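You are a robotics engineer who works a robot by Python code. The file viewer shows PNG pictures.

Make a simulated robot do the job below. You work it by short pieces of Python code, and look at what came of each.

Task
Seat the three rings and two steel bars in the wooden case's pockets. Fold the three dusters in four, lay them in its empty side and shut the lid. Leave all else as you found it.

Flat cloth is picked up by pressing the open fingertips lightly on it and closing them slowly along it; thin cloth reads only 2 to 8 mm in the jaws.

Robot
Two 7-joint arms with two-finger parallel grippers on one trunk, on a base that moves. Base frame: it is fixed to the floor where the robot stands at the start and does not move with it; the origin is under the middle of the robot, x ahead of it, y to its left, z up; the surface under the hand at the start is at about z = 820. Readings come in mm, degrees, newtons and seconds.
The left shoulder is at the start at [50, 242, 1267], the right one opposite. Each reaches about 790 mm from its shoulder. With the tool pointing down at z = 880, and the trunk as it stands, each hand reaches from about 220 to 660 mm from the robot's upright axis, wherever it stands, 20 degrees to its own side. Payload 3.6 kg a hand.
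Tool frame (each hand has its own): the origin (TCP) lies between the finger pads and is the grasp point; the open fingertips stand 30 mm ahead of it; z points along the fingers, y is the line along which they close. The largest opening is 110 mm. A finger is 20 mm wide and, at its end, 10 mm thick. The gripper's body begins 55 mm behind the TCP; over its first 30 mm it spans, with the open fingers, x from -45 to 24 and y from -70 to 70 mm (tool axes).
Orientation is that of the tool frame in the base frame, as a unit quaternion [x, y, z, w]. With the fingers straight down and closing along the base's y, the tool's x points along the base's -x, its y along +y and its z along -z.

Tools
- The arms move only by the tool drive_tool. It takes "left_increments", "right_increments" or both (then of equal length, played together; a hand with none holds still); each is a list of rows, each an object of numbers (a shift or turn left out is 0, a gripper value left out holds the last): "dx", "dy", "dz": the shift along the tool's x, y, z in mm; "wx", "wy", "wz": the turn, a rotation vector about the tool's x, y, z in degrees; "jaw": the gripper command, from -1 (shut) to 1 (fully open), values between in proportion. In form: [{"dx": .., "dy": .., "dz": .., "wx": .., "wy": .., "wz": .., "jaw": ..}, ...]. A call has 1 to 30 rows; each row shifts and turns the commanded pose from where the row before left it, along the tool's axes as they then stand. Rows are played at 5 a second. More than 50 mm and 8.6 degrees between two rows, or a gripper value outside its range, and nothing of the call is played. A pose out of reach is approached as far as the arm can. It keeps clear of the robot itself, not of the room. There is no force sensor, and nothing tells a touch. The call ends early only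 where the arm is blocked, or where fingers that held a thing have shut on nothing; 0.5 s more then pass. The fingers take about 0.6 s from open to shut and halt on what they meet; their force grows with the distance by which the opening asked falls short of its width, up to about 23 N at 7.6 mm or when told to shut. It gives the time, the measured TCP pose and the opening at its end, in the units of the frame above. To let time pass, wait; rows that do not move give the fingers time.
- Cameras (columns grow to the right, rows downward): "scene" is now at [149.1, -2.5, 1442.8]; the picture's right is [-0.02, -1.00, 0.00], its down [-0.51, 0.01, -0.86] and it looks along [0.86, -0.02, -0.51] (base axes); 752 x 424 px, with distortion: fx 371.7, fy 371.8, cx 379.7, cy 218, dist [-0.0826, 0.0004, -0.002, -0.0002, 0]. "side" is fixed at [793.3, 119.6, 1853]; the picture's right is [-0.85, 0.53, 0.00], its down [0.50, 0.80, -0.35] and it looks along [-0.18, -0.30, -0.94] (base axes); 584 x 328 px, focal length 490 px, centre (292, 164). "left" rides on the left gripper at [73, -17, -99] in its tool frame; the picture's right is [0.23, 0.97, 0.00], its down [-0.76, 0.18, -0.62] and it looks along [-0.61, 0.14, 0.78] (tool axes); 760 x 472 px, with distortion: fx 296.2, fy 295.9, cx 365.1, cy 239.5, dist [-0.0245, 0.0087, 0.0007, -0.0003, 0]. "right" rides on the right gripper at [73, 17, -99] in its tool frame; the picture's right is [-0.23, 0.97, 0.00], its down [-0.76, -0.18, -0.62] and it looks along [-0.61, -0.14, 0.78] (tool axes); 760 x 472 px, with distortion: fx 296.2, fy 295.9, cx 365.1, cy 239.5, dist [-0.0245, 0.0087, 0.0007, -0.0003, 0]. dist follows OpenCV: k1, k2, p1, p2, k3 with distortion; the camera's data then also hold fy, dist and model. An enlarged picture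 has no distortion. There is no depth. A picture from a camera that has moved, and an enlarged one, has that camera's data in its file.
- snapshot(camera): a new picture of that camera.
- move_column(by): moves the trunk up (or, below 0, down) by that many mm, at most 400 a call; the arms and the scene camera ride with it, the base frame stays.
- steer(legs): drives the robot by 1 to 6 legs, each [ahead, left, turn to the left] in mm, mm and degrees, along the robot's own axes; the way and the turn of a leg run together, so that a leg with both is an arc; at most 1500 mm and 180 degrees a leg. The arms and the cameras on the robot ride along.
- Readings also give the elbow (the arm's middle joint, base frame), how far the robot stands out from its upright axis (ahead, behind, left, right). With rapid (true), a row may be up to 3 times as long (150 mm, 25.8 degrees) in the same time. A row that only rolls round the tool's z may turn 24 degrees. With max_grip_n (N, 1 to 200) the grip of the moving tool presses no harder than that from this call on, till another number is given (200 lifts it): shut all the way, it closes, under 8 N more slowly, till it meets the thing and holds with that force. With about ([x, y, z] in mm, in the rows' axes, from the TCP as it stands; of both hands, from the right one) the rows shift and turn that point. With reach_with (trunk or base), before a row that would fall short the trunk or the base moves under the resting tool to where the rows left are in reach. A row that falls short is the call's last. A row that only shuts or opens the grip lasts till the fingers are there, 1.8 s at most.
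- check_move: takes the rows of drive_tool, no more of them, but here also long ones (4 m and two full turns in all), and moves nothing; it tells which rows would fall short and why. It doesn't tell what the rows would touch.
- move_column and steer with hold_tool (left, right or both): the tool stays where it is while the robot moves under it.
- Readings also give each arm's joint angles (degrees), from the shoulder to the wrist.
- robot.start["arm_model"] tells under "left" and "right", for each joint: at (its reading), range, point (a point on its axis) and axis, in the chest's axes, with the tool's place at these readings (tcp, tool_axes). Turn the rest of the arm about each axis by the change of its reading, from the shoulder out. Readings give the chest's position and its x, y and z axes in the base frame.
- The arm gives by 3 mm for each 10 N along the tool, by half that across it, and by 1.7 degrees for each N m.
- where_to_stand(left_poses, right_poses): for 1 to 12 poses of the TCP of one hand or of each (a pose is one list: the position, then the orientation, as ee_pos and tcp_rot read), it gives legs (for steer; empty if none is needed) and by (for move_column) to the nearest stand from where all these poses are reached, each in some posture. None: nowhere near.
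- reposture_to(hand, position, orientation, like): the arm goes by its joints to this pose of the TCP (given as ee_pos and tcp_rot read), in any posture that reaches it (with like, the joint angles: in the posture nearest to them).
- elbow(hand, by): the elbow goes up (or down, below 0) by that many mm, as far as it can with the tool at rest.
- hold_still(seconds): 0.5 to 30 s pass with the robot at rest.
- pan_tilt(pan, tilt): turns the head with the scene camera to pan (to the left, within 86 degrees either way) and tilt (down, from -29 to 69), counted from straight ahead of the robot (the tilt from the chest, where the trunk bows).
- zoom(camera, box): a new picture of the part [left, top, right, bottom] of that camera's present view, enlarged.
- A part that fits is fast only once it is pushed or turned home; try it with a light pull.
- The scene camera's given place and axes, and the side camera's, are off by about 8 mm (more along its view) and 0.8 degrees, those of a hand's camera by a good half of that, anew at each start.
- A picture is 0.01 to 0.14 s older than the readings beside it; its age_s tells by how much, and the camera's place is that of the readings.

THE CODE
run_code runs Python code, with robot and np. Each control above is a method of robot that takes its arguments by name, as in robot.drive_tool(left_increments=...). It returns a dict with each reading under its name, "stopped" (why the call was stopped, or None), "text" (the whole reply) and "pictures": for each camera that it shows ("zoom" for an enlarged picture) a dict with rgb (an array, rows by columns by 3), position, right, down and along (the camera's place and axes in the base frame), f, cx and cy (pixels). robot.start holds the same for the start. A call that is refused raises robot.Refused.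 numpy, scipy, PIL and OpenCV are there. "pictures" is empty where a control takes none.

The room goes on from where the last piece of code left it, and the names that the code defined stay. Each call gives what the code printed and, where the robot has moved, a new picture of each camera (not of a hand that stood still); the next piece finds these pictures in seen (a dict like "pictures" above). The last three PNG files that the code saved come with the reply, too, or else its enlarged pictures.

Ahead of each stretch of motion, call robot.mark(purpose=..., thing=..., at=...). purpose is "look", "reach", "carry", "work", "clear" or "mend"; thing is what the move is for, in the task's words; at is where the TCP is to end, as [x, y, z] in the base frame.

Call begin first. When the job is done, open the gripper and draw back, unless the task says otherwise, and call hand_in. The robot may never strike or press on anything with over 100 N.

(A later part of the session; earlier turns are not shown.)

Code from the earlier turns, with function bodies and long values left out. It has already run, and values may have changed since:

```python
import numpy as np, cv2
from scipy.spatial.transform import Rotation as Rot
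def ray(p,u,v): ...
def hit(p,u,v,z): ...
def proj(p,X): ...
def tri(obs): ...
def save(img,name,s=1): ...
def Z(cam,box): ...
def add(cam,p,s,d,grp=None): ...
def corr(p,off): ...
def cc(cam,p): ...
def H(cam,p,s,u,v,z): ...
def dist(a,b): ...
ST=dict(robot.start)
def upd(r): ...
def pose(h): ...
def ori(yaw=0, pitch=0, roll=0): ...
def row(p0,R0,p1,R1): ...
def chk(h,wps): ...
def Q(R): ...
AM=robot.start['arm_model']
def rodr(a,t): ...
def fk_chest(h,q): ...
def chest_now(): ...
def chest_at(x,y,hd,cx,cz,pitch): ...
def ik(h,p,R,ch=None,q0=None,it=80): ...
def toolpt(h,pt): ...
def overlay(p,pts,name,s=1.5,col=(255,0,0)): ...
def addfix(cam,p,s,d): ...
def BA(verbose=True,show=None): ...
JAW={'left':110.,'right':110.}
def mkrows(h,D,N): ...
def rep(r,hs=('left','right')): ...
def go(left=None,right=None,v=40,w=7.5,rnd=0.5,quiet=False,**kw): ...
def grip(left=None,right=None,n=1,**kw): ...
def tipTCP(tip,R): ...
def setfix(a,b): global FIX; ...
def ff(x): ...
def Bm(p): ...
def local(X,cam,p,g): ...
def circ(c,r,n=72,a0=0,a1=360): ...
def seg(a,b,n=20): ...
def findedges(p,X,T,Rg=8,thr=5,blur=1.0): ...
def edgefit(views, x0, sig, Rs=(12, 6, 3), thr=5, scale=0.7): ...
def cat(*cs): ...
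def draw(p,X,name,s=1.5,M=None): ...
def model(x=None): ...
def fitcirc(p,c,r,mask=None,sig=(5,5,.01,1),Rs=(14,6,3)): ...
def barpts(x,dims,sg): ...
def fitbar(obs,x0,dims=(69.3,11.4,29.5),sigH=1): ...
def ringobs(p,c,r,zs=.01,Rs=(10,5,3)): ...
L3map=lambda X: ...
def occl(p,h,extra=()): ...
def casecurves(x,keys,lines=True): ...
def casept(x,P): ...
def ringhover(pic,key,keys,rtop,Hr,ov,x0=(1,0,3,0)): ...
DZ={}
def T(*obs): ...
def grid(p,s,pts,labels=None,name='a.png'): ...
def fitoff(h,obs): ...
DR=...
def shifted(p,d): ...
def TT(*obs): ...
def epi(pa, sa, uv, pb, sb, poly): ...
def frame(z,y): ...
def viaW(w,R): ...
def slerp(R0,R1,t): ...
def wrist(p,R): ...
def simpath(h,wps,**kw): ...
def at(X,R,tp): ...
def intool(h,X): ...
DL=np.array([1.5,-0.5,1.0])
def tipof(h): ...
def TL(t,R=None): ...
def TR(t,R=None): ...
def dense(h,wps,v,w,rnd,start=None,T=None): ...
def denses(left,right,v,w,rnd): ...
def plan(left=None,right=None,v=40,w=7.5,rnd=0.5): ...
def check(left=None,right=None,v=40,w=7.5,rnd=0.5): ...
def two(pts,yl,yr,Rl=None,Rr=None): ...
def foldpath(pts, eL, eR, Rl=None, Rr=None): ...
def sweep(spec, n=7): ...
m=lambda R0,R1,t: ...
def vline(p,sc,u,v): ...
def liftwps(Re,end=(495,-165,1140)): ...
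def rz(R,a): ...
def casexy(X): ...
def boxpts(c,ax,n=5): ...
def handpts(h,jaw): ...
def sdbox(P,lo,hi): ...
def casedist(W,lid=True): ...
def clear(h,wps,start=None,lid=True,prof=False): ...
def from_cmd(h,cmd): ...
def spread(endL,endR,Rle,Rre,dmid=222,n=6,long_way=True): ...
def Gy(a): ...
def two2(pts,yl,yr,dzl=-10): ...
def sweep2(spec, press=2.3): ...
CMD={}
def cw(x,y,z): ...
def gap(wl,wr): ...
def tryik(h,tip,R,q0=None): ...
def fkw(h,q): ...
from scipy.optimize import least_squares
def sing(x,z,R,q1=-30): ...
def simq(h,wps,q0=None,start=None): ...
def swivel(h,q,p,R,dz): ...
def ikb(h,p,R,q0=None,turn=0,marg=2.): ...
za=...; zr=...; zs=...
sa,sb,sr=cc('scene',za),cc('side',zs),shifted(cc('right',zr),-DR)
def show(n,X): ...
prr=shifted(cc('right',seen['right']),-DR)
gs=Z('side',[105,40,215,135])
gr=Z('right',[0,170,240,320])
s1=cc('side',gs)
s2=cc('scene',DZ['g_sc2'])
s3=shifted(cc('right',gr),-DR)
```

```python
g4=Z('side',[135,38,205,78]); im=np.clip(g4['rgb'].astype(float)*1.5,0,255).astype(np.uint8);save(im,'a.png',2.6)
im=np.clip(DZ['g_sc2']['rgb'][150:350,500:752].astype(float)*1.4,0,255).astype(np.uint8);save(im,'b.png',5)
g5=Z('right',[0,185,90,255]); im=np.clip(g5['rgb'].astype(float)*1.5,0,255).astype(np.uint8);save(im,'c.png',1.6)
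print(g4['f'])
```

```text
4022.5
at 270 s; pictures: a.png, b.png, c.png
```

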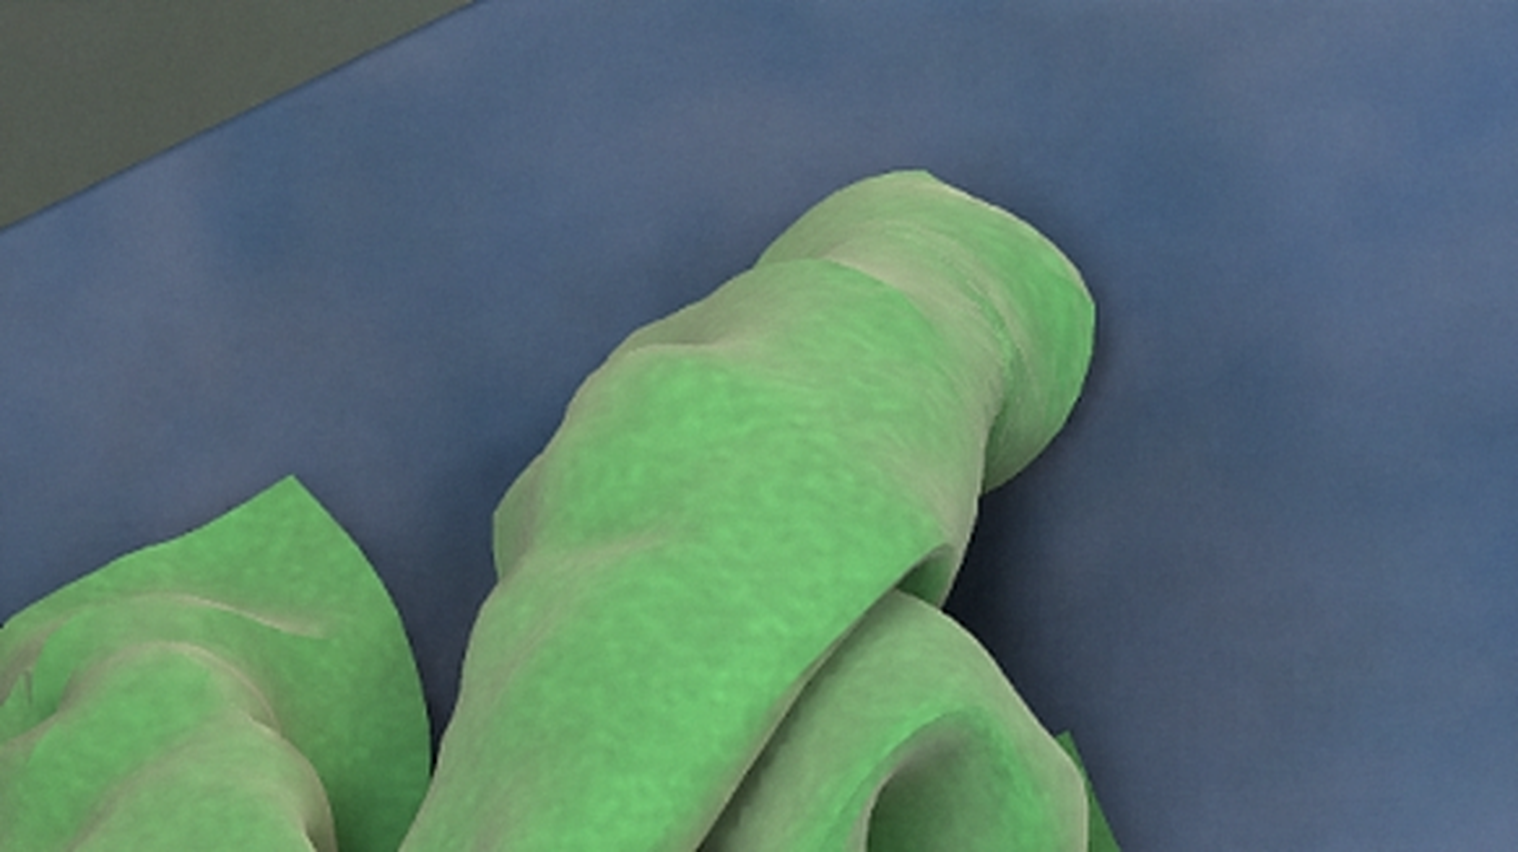

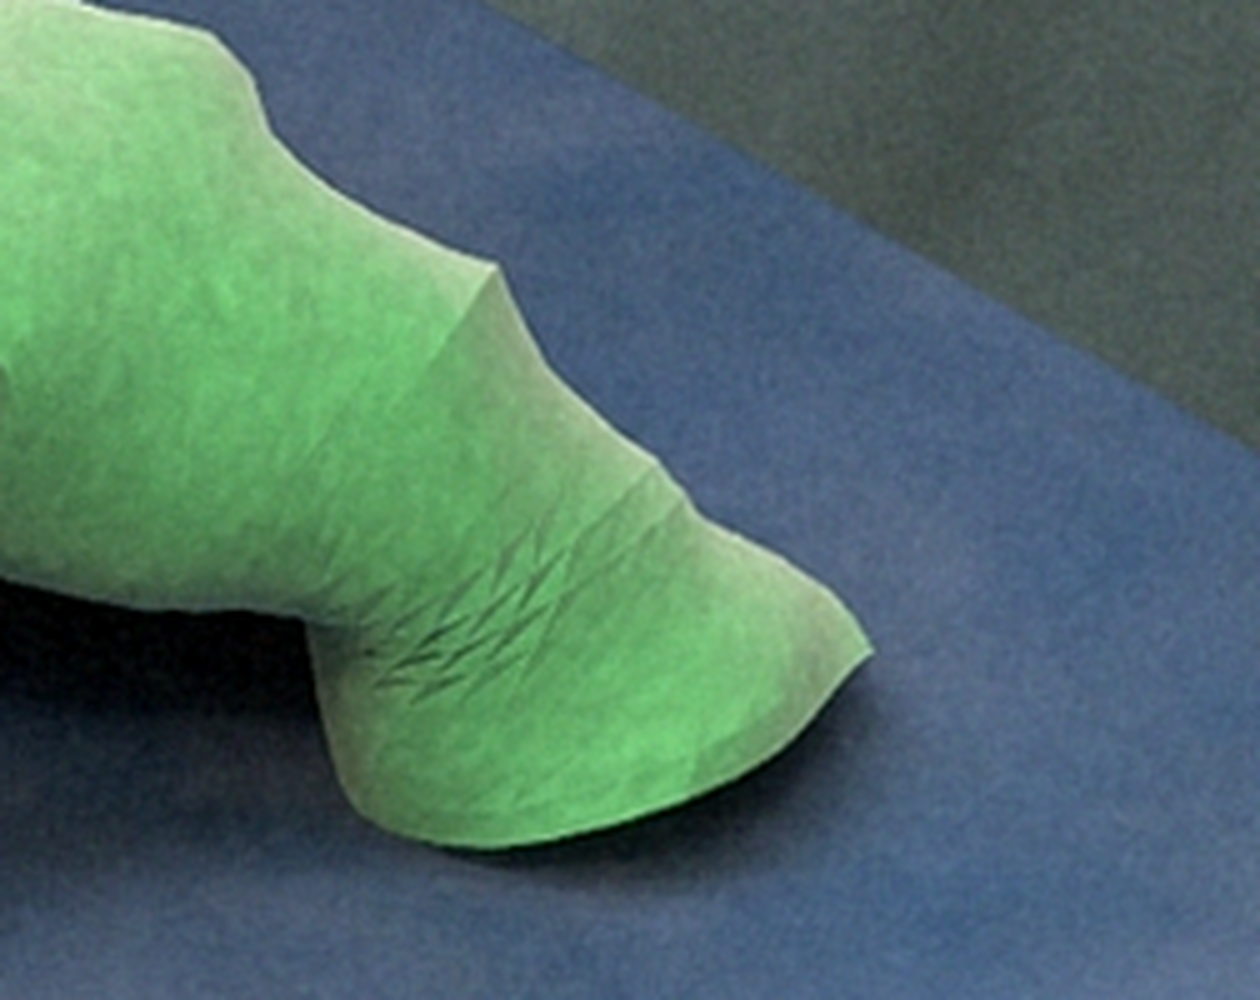

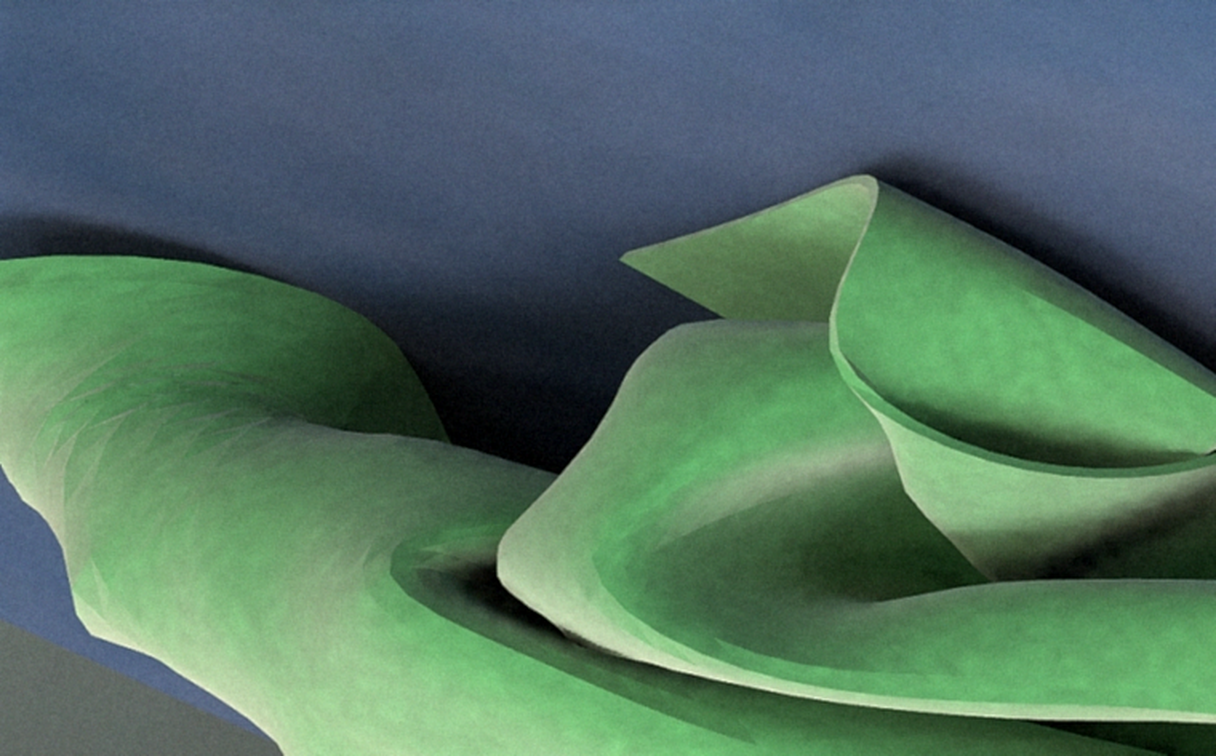

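```python
print(H('side',g4,2.6,293,475,823),[H('side',g4,2.6,*uv,824).round() for uv in [(190,535),(100,565),(375,570),(415,670),(432,760),(320,633),(200,598)]])
RG=ori(-43,16,3);tG=[712,-622,915];pG=TR(tG,RG)
q=np.array(ST['right_joint angles']);print(q)
def jpath(h,qa,qb,jaw=30):
    out=[]
    for s in np.linspace(0,1,21):
        t,R,pts,_=fkw(h,qa+(np.array(qb)-qa)*s);W=t-DR+R.apply(np.concatenate(list(handpts(h,jaw).values())))
        out.append(np.r_[t+R.apply([0,0,30]),casedist(W).min(),W[:,2].min(),W[:,0].max(),pts[3]])
    return np.array(out)
for q0 in ([130,75,-95,50,-100,90,-160],[100,65,-80,50,-100,90,-160],[160,70,-130,50,-100,90,-160],[150,70,-100,50,-100,90,-160]):
    qt,e,el=ikb('right',pG,RG,q0);J=jpath('right',q,qt)
    print(qt,e,el,'min case',J[:,3].min().round(),'min z',J[:,4].min().round(),'max x',J[:,5].max().round());print(J[::4,:3].round().tolist())
```

```text
[ 745.9 -638.2  823. ] [array([ 760., -636.,  824.]), array([ 770., -638.,  824.]), array([ 743., -621.,  824.]), array([ 745., -606.,  824.]), array([ 749., -595.,  824.]), array([ 753., -617.,  824.]), array([ 762., -628.,  824.])]
[ -34.8  121.5   61.1   97.7 -113.4  106.5 -151.4]
[11, 110, -17, 60, -90, 75, -170] 16.4 [379.0, -463.0, 1146.0] min case 52.0 min z 910.0 max x 793.0
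[[711.0, -181.0, 961.0], [739.0, -255.0, 954.0], [754.0, -340.0, 948.0], [753.0, -431.0, 939.0], [737.0, -523.0, 926.0], [706.0, -612.0, 911.0]]
[11, 110, -17, 60, -90, 75, -170] 16.4 [379.0, -463.0, 1146.0] min case 52.0 min z 910.0 max x 793.0
[[711.0, -181.0, 961.0], [739.0, -255.0, 954.0], [754.0, -340.0, 948.0], [753.0, -431.0, 939.0], [737.0, -523.0, 926.0], [706.0, -612.0, 911.0]]
[168, 86, -145, 59, -130, 95, -170] 33.1 [386.0, -475.0, 1075.0] min case 59.0 min z 863.0 max x 761.0
[[711.0, -181.0, 961.0], [723.0, -384.0, 1025.0], [677.0, -534.0, 993.0], [663.0, -580.0, 907.0], [695.0, -577.0, 865.0], [719.0, -611.0, 904.0]]
[11, 110, -17, 60, -90, 75, -170] 16.4 [379.0, -463.0, 1146.0] min case 52.0 min z 910.0 max x 793.0
[[711.0, -181.0, 961.0], [739.0, -255.0, 954.0], [754.0, -340.0, 948.0], [753.0, -431.0, 939.0], [737.0, -523.0, 926.0], [706.0, -612.0, 911.0]]
at 270 s; pictures: none, as the robot has not moved
```

```python
def ikq(h,p,R,q0,turn=0):
    cp0,cR0=chest_now();rg=np.array(AM[h]['range'])+[3,-3];q0=np.clip(np.array(q0,float),rg[:,0]+.01,rg[:,1]-.01)
    def f(v):
        t,Tm,_,_=fk_chest(h,v);return np.r_[cp0+cR0@t-p,200*(R.inv()*Rot.from_matrix(cR0@Tm)).as_rotvec(),0.01*(v-q0)]
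    s=least_squares(f,q0,bounds=(rg[:,0],rg[:,1]));return s.x,np.linalg.norm(s.fun[:6])
RG=ori(135,-17,-3)
for tG in([715,-622,925],[690,-590,960]):
  pG=TR(tG,RG)
  for q0 in ([130,75,-95,50,-100,90,0],[100,70,-80,50,-110,90,0],[80,75,-60,50,-110,90,0],[60,80,-40,50,-110,90,0]):
    qt,e=ikq('right',pG,RG,q0);J=jpath('right',q,qt)
    print(qt.round(),round(e,1),J[-1,6:].round(),'min case',J[:,3].min().round(),'min z',J[:,4].min().round(),'max x',J[:,5].max().round());print('    ',J[::4,:3].round().tolist())
for pi in(17,20,23):
    Rf=ori(135,-pi,-4);print(pi,[np.round(x,1) for x in ikq('right',TR([754,-634,826],Rf),Rf,[110,70,-85,40,-110,90,0])])
```

```text
[ 133.   85. -102.   51. -136.  104.   -6.] 0.0 [ 397. -470. 1070.] min case 59.0 min z 903.0 max x 772.0
     [[711.0, -181.0, 961.0], [733.0, -365.0, 1028.0], [697.0, -517.0, 1021.0], [671.0, -591.0, 956.0], [684.0, -606.0, 905.0], [711.0, -618.0, 920.0]]
[ 113.   85.  -78.   51. -140.  107.   -7.] 0.0 [ 399. -469. 1063.] min case 59.0 min z 915.0 max x 775.0
     [[711.0, -181.0, 961.0], [739.0, -352.0, 1027.0], [710.0, -501.0, 1032.0], [682.0, -587.0, 980.0], [685.0, -613.0, 926.0], [711.0, -618.0, 920.0]]
[  96.   85.  -58.   51. -145.  109.   -9.] 0.0 [ 401. -468. 1057.] min case 59.0 min z 919.0 max x 778.0
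     [[711.0, -181.0, 961.0], [743.0, -343.0, 1026.0], [721.0, -488.0, 1038.0], [692.0, -581.0, 996.0], [689.0, -615.0, 941.0], [711.0, -618.0, 920.0]]
[  84.   84.  -42.   51. -150.  111.  -11.] 0.0 [ 403. -467. 1050.] min case 59.0 min z 919.0 max x 780.0
     [[711.0, -181.0, 961.0], [746.0, -336.0, 1026.0], [729.0, -479.0, 1043.0], [700.0, -575.0, 1007.0], [692.0, -616.0, 952.0], [711.0, -618.0, 920.0]]
[ 132.   91.  -91.   67. -149.  119.   -6.] 0.0 [ 370. -482. 1062.] min case 59.0 min z 949.0 max x 765.0
     [[711.0, -181.0, 961.0], [726.0, -349.0, 1038.0], [688.0, -492.0, 1051.0], [655.0, -569.0, 1005.0], [660.0, -587.0, 957.0], [686.0, -586.0, 955.0]]
[ 109.   91.  -68.   67. -148.  118.   -5.] 0.0 [ 370. -483. 1063.] min case 59.0 min z 954.0 max x 768.0
     [[711.0, -181.0, 961.0], [731.0, -334.0, 1030.0], [702.0, -469.0, 1051.0], [671.0, -553.0, 1019.0], [666.0, -585.0, 973.0], [686.0, -586.0, 955.0]]
[  88.   91.  -48.   67. -146.  118.   -5.] 0.0 [ 369. -483. 1065.] min case 59.0 min z 954.0 max x 771.0
     [[711.0, -181.0, 961.0], [734.0, -319.0, 1023.0], [715.0, -446.0, 1047.0], [686.0, -535.0, 1027.0], [674.0, -578.0, 985.0], [686.0, -586.0, 955.0]]
[  36.  101.  -14.   67. -121.  101.    5.] 0.0 [ 356. -482. 1113.] min case 59.0 min z 954.0 max x 797.0
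     [[711.0, -181.0, 961.0], [738.0, -274.0, 990.0], [742.0, -370.0, 1008.0], [730.0, -458.0, 1008.0], [708.0, -532.0, 989.0], [686.0, -586.0, 955.0]]
17 [array([ 102.2,   72.6,  -89. ,   25.4, -112.2,   82.9,   -8.6]), np.float64(0.0)]
20 [array([ 101.5,   78.2,  -89.6,   37.1, -113.1,   78.4,   -0.1]), np.float64(0.0)]
23 [array([ 101.1,   81.8,  -90.3,   44.9, -114.1,   74.2,    6.3]), np.float64(0.0)]
at 270 s; pictures: none, as the robot has not moved
```

```python
RG=ori(135,-17,-3);pG=TR([722,-626,915],RG);qt,e=ikq('right',pG,RG,[113,84,-80,48,-135,104,-7]);J=jpath('right',q,qt);print(qt.round(),e,J[:,4].min())
robot.mark(purpose='reach',thing='green duster (corner)',at=[float(x) for x in pG])
try:
    r=upd(robot.reposture_to(hand='right',position=[float(x) for x in pG],orientation=[float(x) for x in RG.as_quat()],like=[float(x) for x in qt]));rep(r,['right'])
    zr=Z('right',[200,20,560,245]); save(np.clip(zr['rgb']*1.2,0,255).astype(np.uint8),'a.png',2)
except robot.Refused as e: print('refused',e)
```

```text
[ 113.   84.  -80.   47. -138.  103.   -7.] 0.00016120299980139306 901.8768696046712
t=274.5 stopped=None
 right [ 710.1 -618.1  940. ] zaxis [0.244, -0.166, -0.955] yaxis [-0.695, -0.717, -0.053] w=27.4 q=[110, 83, -76, 47, -139, 105, -9] el=[408, -464, 1063]
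at 275 s; pictures: scene, right, side, a.png
```

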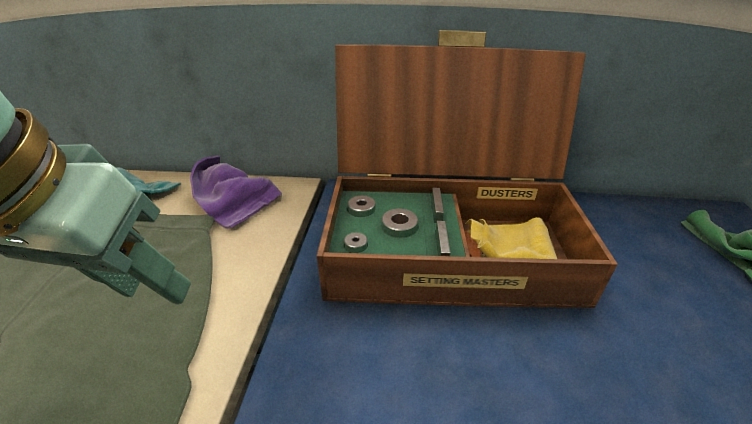

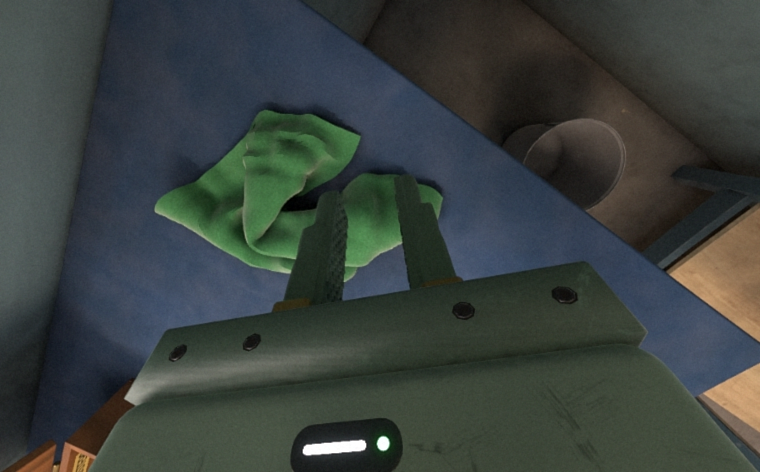

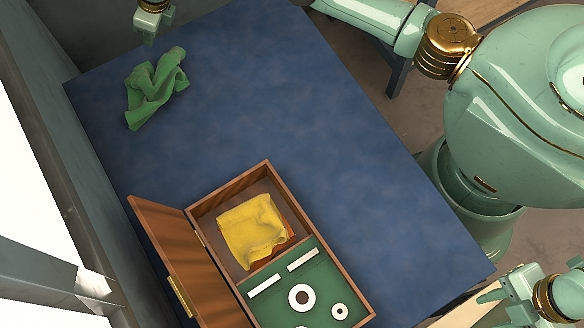

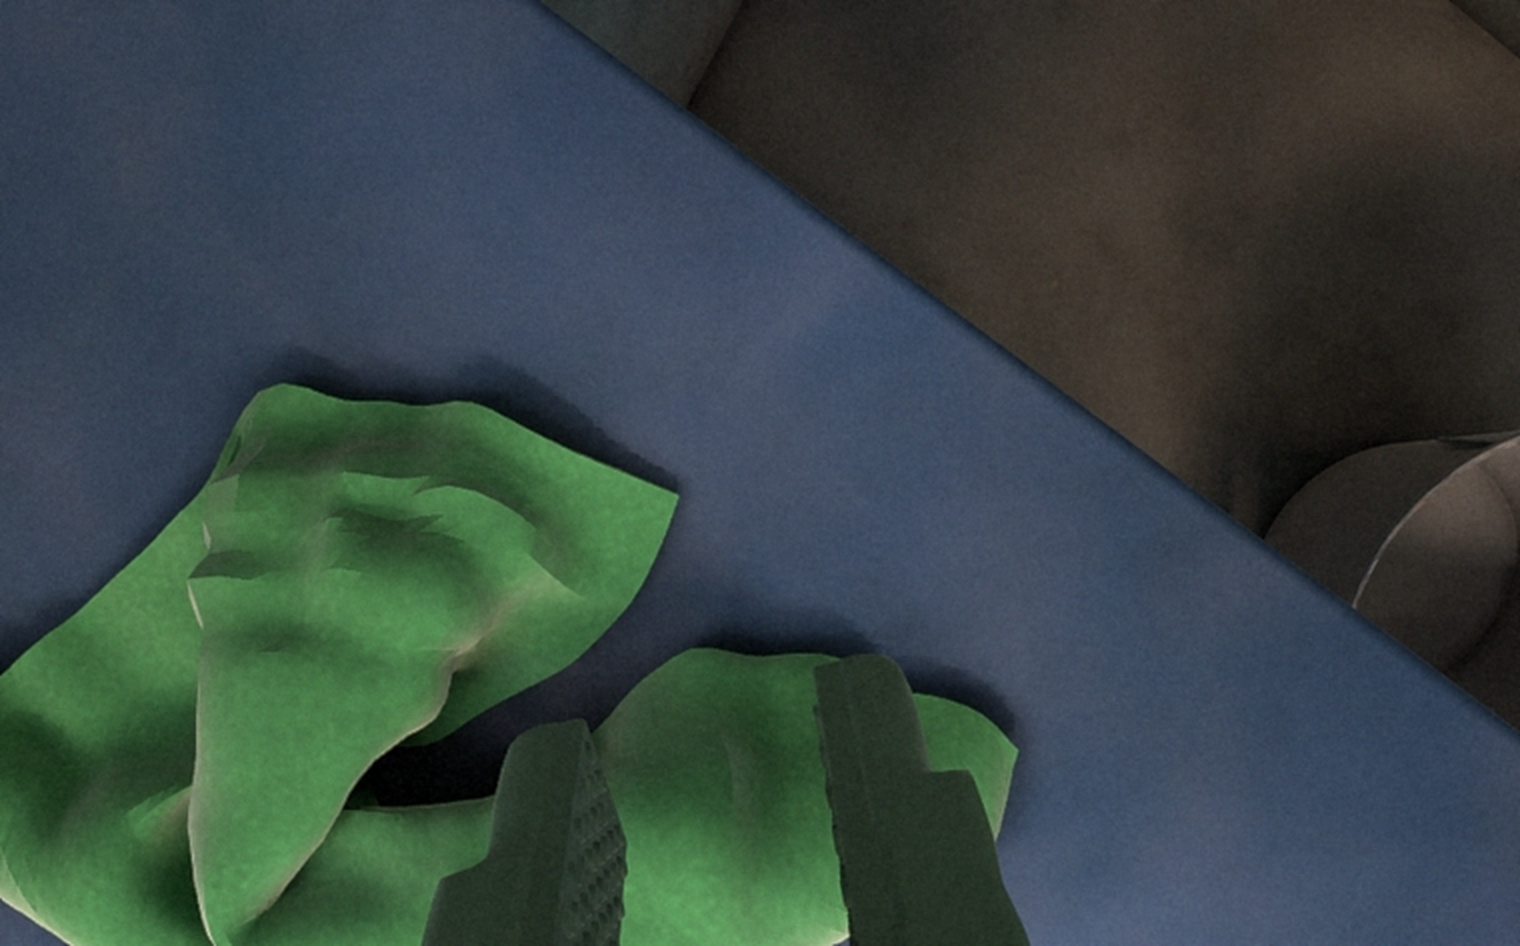

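```python
z2=Z('right',[270,95,400,176]); save(np.clip(z2['rgb']*1.4,0,255).astype(np.uint8),'a.png',2)
sr=shifted(cc('right',zr),-DR);sg=cc('side',g4)
G2,e=TT((sr,2,679,494),(sg,2.6,293,475));print('G2',G2,e)
print('G4',TT((sr,2,1018,750),(sg,2.6,925,171)))
for uv in [(600,465),(540,432),(470,402)]: print('far edge',epi(sr,2,uv,sg,2.6,[(293,475),(190,535),(100,565),(0,625)]))
for uv in [(655,555),(630,605),(570,665),(480,715)]: print('near edge',epi(sr,2,uv,sg,2.6,[(293,475),(335,525),(375,570),(415,670),(432,760)]))
print('ridge end',TT((sr,2,582,595),(sg,2.6,325,633)))
print('ridge',epi(sr,2,(530,525),sg,2.6,[(325,633),(260,615),(200,597),(130,598),(60,622)]),epi(sr,2,(470,490),sg,2.6,[(325,633),(260,615),(200,597),(130,598),(60,622)]))
```

```text
G2 [ 748.3 -637.8  824. ] [2.4, 2.4]
G4 (array([ 666.2, -634.5,  824.8]), [1.6, 1.6])
far edge (array([ 765.7, -634.9,  827.6]), np.float64(0.08), (140, 552))
far edge (array([ 778. , -633.9,  829.1]), np.float64(0.03), (42, 600))
far edge (array([ 786.9, -631.2,  834.1]), np.float64(6.99), (0, 625))
near edge (array([ 747.2, -628.2,  836.7]), np.float64(1.36), (293, 475))
near edge (array([ 746.6, -619.8,  844.8]), np.float64(0.01), (305, 489))
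near edge (array([ 748.3, -609.3,  862.7]), np.float64(1.18), (293, 475))
near edge (array([ 752.2, -598.3,  878.7]), np.float64(7.49), (293, 475))
ridge end (array([ 754.4, -612.7,  829.7]), [2.0, 2.0])
ridge (array([ 769.7, -620.8,  840.1]), np.float64(0.07), (129, 598)) (array([ 779.5, -620.4,  843.4]), np.float64(3.54), (60, 622))
at 275 s; pictures: a.png
```

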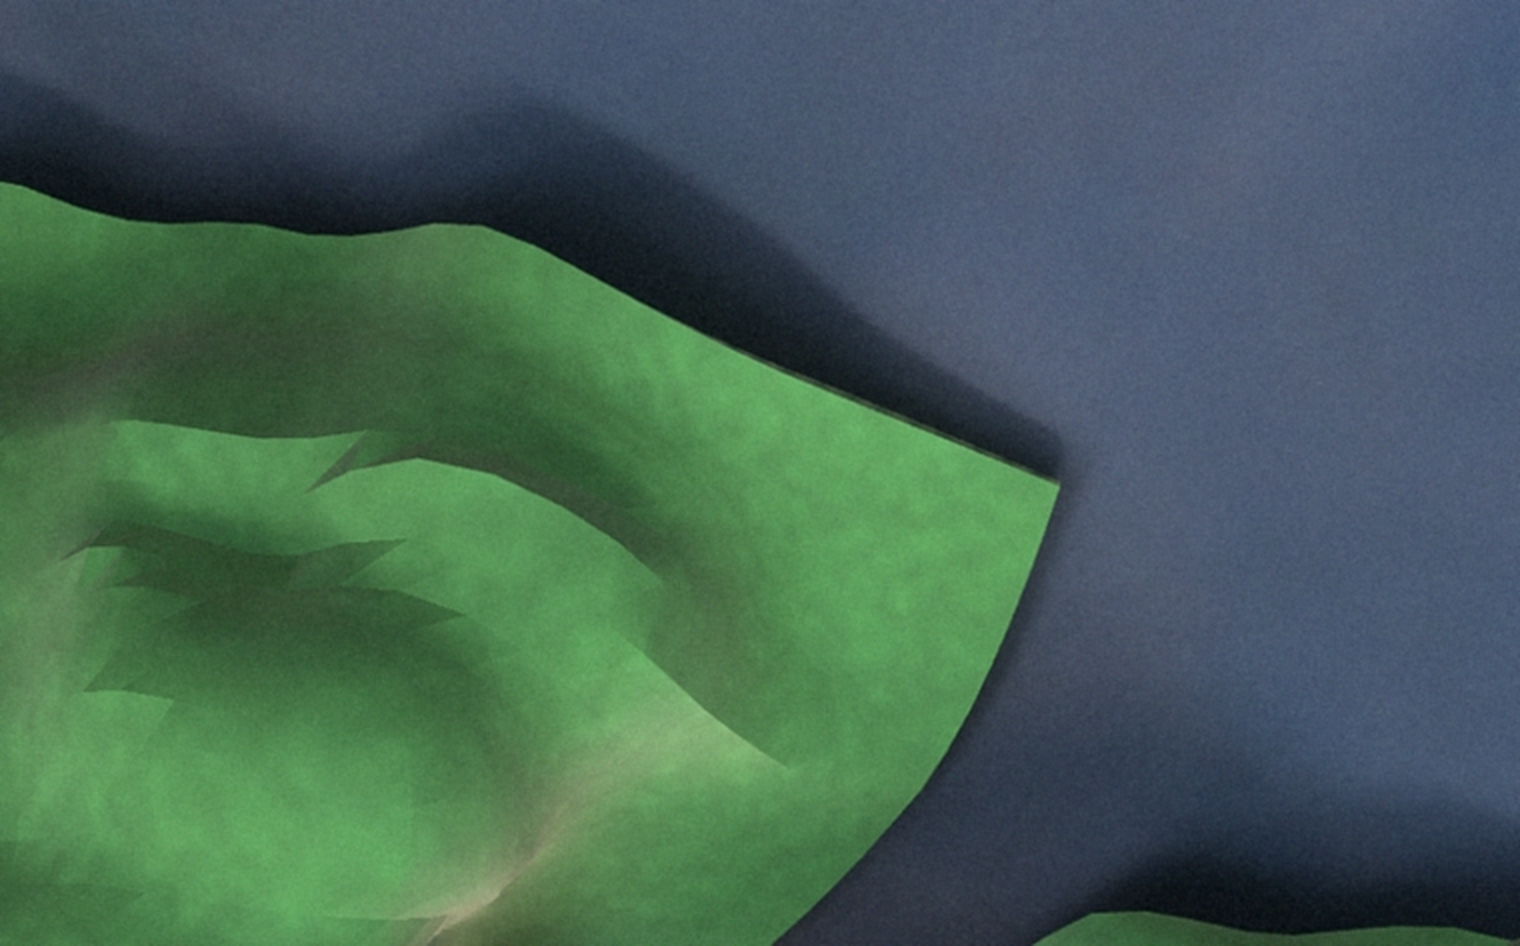

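```python
RG=ori(139,-17,-3.5);v_=np.array([np.cos(np.radians(49)),np.sin(np.radians(49)),0]);u_=np.array([v_[1],-v_[0],0])
tp=G2+4*v_+6*u_
wr=[(TR([tp[0]-6,tp[1]+3,880],RG),RG,31,25),(TR([tp[0],tp[1],852],RG),RG,31,15)]
print([ikb('right',w_[0],w_[1])[:2] for w_ in wr+[(TR([tp[0],tp[1],823],RG),RG)]]);simpath('right',wr+[(TR([tp[0],tp[1],823],RG),RG)])
if check(right=wr+[(TR([tp[0],tp[1],822],RG),RG,31,10)]):
    robot.mark(purpose='reach',thing='green duster (corner)',at=[float(x) for x in TR([tp[0],tp[1],824],RG)])
    go(right=wr)
    z1=Z('right',[250,100,500,255]); save(np.clip(z1['rgb']*1.3,0,255).astype(np.uint8),'a.png',2)
    z2=Z('side',[115,35,195,80]); save(np.clip(z2['rgb']*1.4,0,255).astype(np.uint8),'b.png',2)
```

```text
[([106, 74, -73, 27, -133, 95, -18], np.float64(0.0)), ([103, 67, -70, 14, -131, 90, -22], np.float64(0.0)), ([98, 66, -67, 12, -127, 86, -22], np.float64(0.2))]
right end q [  98.6   66.   -71.1   11.1 -124.1   85.2  -22. ] elbow end [ 481.9 -405.8 1040.1] min z 1040.0 min x 408.0 max err 0.1
9 rows: every row is in reach
t=276.1 stopped=None
 right [ 742.7 -630.7  876.5] zaxis [0.257, -0.148, -0.955] yaxis [-0.645, -0.762, -0.055] w=30.3 q=[103, 69, -73, 17, -128, 90, -20] el=[472, -416, 1052]
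at 276 s; pictures: scene, right, side, a.png, b.png
```

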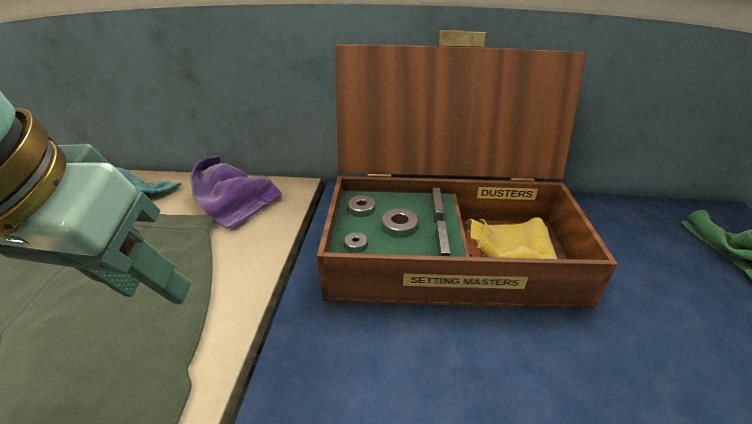

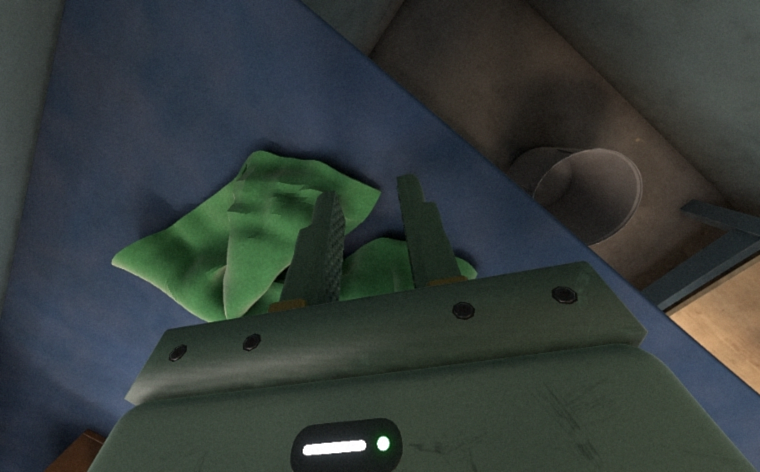

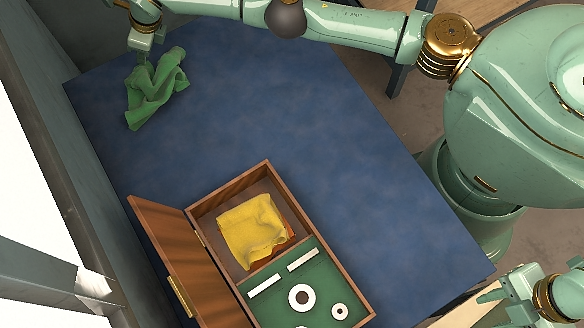

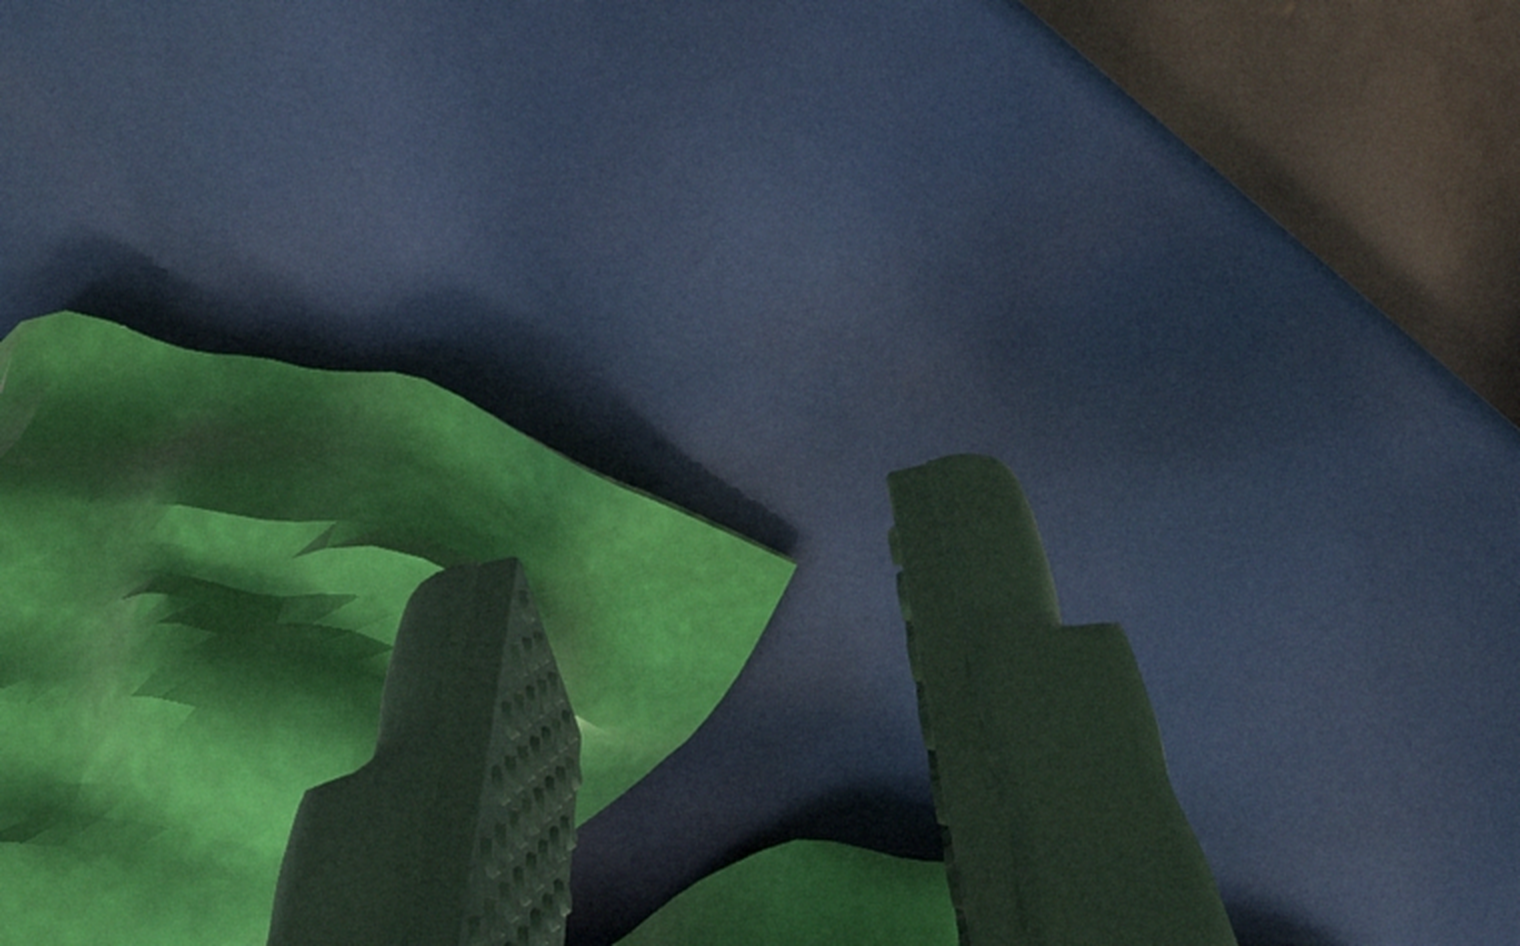

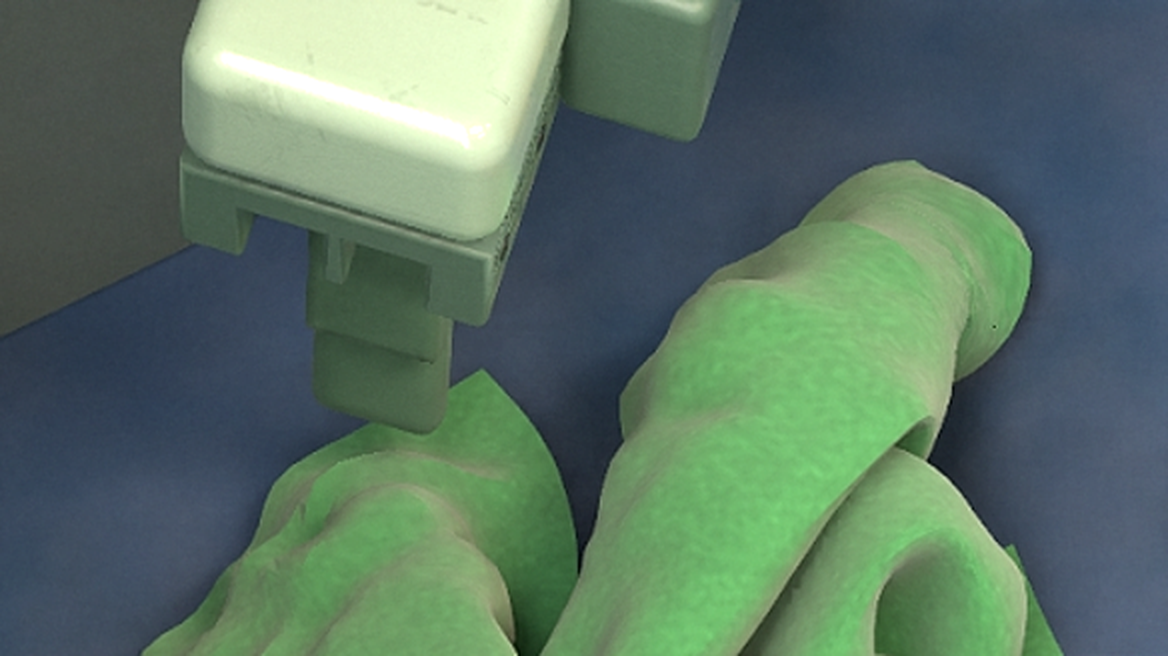

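```python
tipT=toolpt('right',[0,0,30]);print(tipT)
for zz in(818,820,822):
    X=H('right',z1,2,797,565,zz);print(zz,X,'v',round((X-tipT)@v_,1),'u',round((X-tipT)@u_,1))
X,e=TT((cc('right',z1),2,797,565),(cc('right',zr),2,679,494));print('two hand views',X,e)
sg=cc('side',z2)
# offset of the arm as the side camera sees it: inner finger's outer tip corners
for tpnt,uv in [([10,-25,30],(316,402)),([-10,-25,30],(440,432))]:
    W=toolpt('right',tpnt)-DR;print(W,H('side',z2,2,*uv,W[2]))
print(H('side',z2,2,482,370,824))
grid(sg,2,[toolpt('right',[sx*10,-25.2,zz])-DR for sx in(1,-1) for zz in(30,7)],name='a.png')
```

```text
[ 750.4 -635.1  847.9]
818 [ 746.2 -633.4  818. ] v -1.4 u -4.3
820 [ 746.4 -633.8  820. ] v -1.6 u -3.9
822 [ 746.6 -634.3  822. ] v -1.9 u -3.4
two hand views [ 746.4 -634.6  821.8] [0.3, 0.3]
[ 778.1 -625.9  856. ] [ 773.7 -622.9  856. ]
[ 763.7 -613.3  850.2] [ 758.7 -611.2  850.2]
[ 746.3 -637.4  824. ]
at 276 s; pictures: a.png
```

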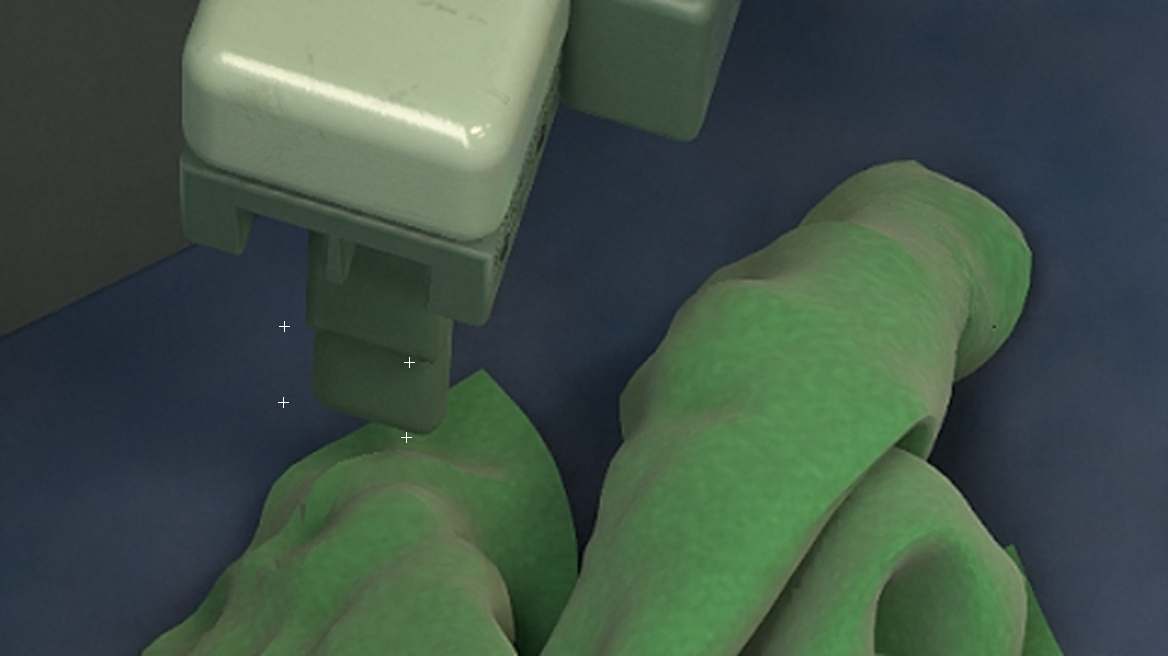

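```python
RG=ori(139,-18.5,-3.5);t0=tipT+2.6*v_+2.0*u_;t0[2]=821.0
wr=[(tipTCP(t0+[0,0,9],RG),RG,30.3,12),(tipTCP(t0,RG),RG,30.3,4)]
if check(right=wr):
    go(right=wr);CMD['right']=(wr[-1][0],RG)
    print(toolpt('right',[0,0,30])-t0,toolpt('right',[-10,21,30]),toolpt('right',[-10,-15,30]),np.degrees((RG.inv()*pose('right')[1]).as_rotvec()))
    z1=Z('right',[250,100,500,255]); save(np.clip(z1['rgb']*1.3,0,255).astype(np.uint8),'a.png',2)
    z2=Z('side',[115,35,195,80]); save(np.clip(z2['rgb']*1.4,0,255).astype(np.uint8),'b.png',2)
```

```text
6 rows: every row is in reach
t=277.6 stopped=None
 right [ 746.  -629.3  850.5] zaxis [0.28, -0.159, -0.947] yaxis [-0.637, -0.768, -0.059] w=30.0 q=[95, 72, -70, 23, -123, 84, -15] el=[460, -427, 1036]
[0.8 0.4 1.1] [ 733.8 -644.   817.7] [ 756.8 -616.4  819.8] [ 0.1 -0.  -0.2]
at 278 s; pictures: scene, right, side, a.png, b.png
```

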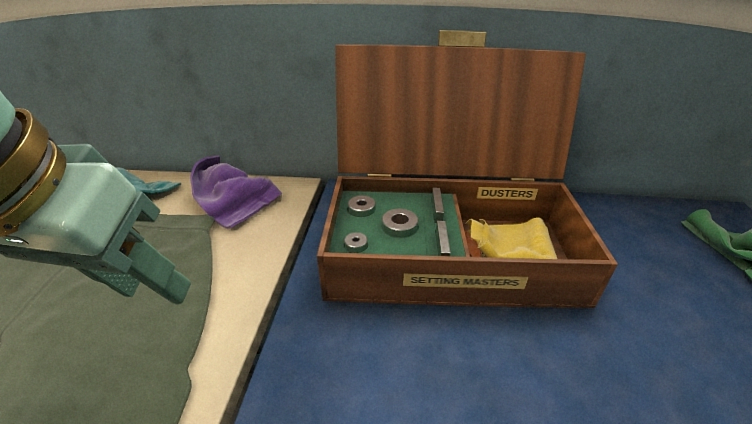

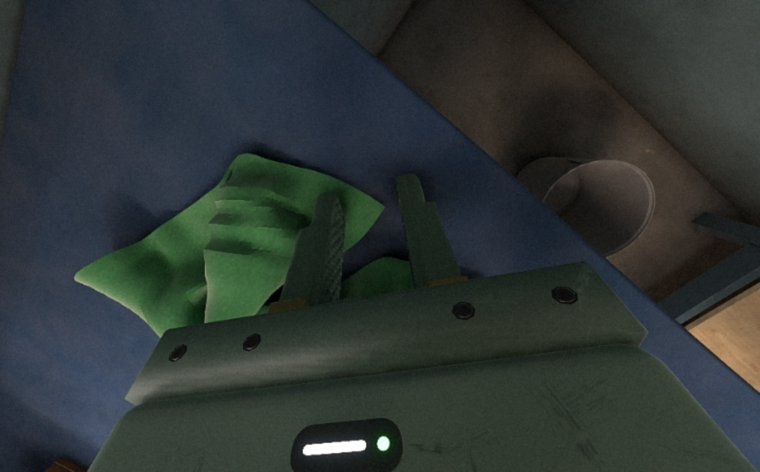

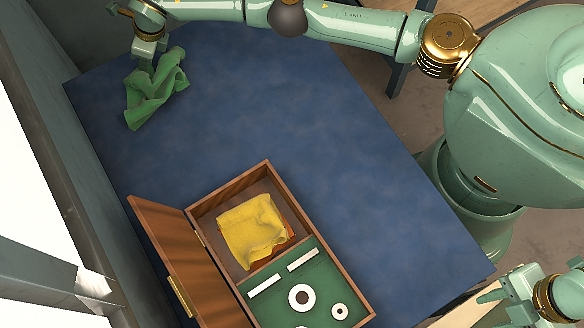

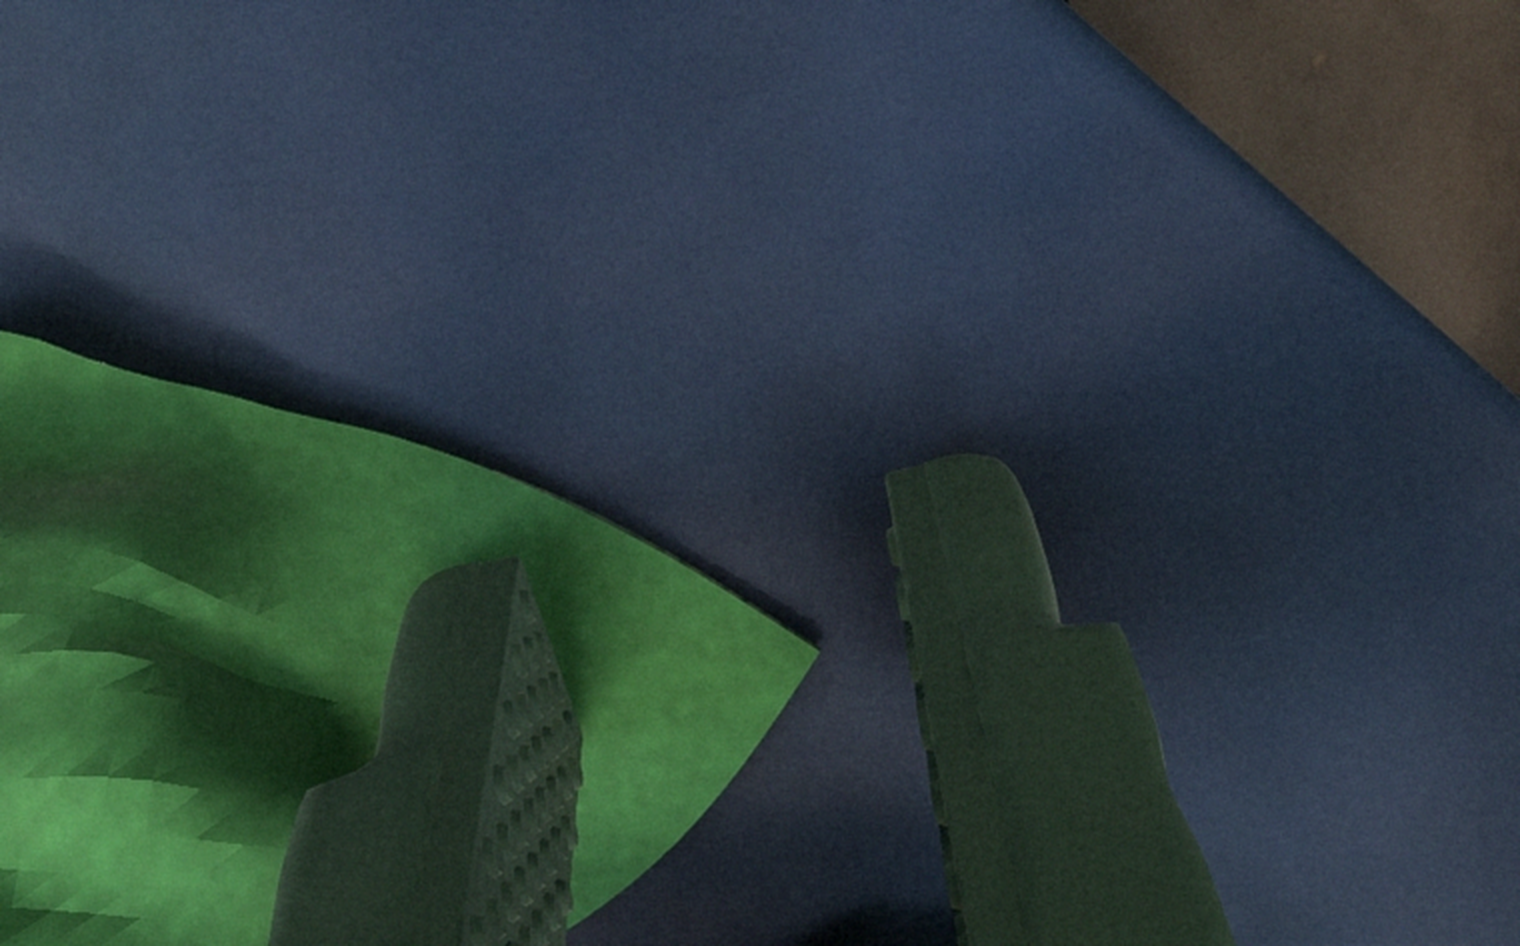

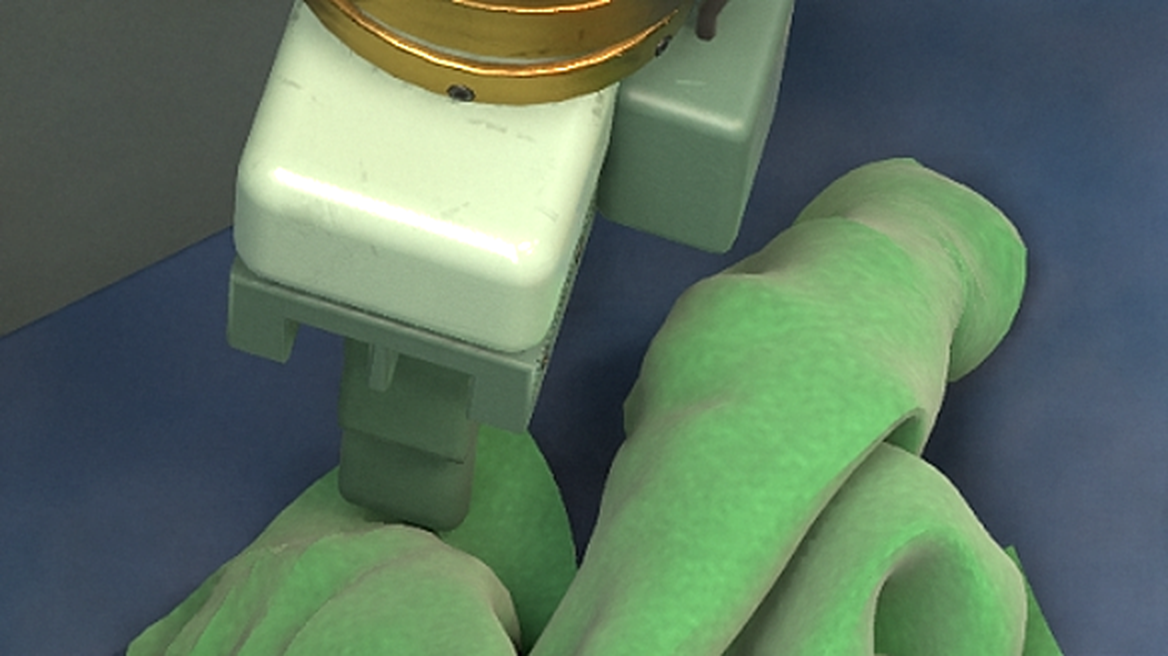

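```python
X=H('right',z1,2,819,651,819.7);print(X,intool('right',X))
for uv in [(700,570),(750,750),(680,840)]: print(intool('right',H('right',z1,2,*uv,820)))
zr_=cc('right',z1);print(proj(zr_,[toolpt('right',[s*10,-15,30]) for s in(1,-1)])*2)
```

```text
[ 746.3 -633.9  819.7] [-6.7  5.2 30. ]
[ 2.2 -3.6 33.2]
[-14.2  -3.   27.7]
[-21.4 -11.5  25.8]
[[549.9 539.5]
 [612.8 725.1]]
at 278 s; pictures: none, as the robot has not moved
```

```python
def sweep3(h,yaw,pitch,sg,cmd,zc,diff,press=2.2,du=0):
    p,R=cmd;w0=JAW[h];xl=-10*np.sign(-pitch) if pitch else 0;inner=p+R.apply([xl,sg*w0/2,30]);rows=[]
    ws=list(np.linspace(w0,6,int(np.ceil((w0-6)/4.2))+1)[1:])+[3]
    for k,w in enumerate(ws):
        ro=np.clip(np.degrees(np.arcsin(diff/(w+6))),2.0,5)*sg;Rn=ori(yaw+du*min(1,(k+1)/2),pitch,ro)
        pn=inner-Rn.apply([xl,sg*w/2,30]);pn[2]=zc-press-Rn.apply([xl,-sg*(w/2+6),30])[2]
        r=row(p,R,pn,Rn);r['jaw']=float((w if w>3 else 0)/55-1);rows.append(r);p,R=pn,Rn
    rows.append(dict(jaw=-1.));JAW[h]=0;CMD[h]=(p,R)
    r=upd(robot.drive_tool(**{h+'_increments':rows}));rep(r,[h])
sweep3('right',139,-18.5,-1,CMD['right'],817.7,1.3,du=3)
z1=Z('right',[250,100,500,255]); save(np.clip(z1['rgb']*1.3,0,255).astype(np.uint8),'a.png',2)
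z2=Z('side',[115,35,195,80]); save(np.clip(z2['rgb']*1.4,0,255).astype(np.uint8),'b.png',2)
```

```text
t=279.2 stopped=None
 right [ 752.8 -620.1  850.8] zaxis [0.306, -0.129, -0.943] yaxis [-0.589, -0.804, -0.081] w=1.9 q=[94, 71, -70, 24, -121, 84, -18] el=[460, -427, 1035]
at 279 s; pictures: scene, right, side, a.png, b.png
```

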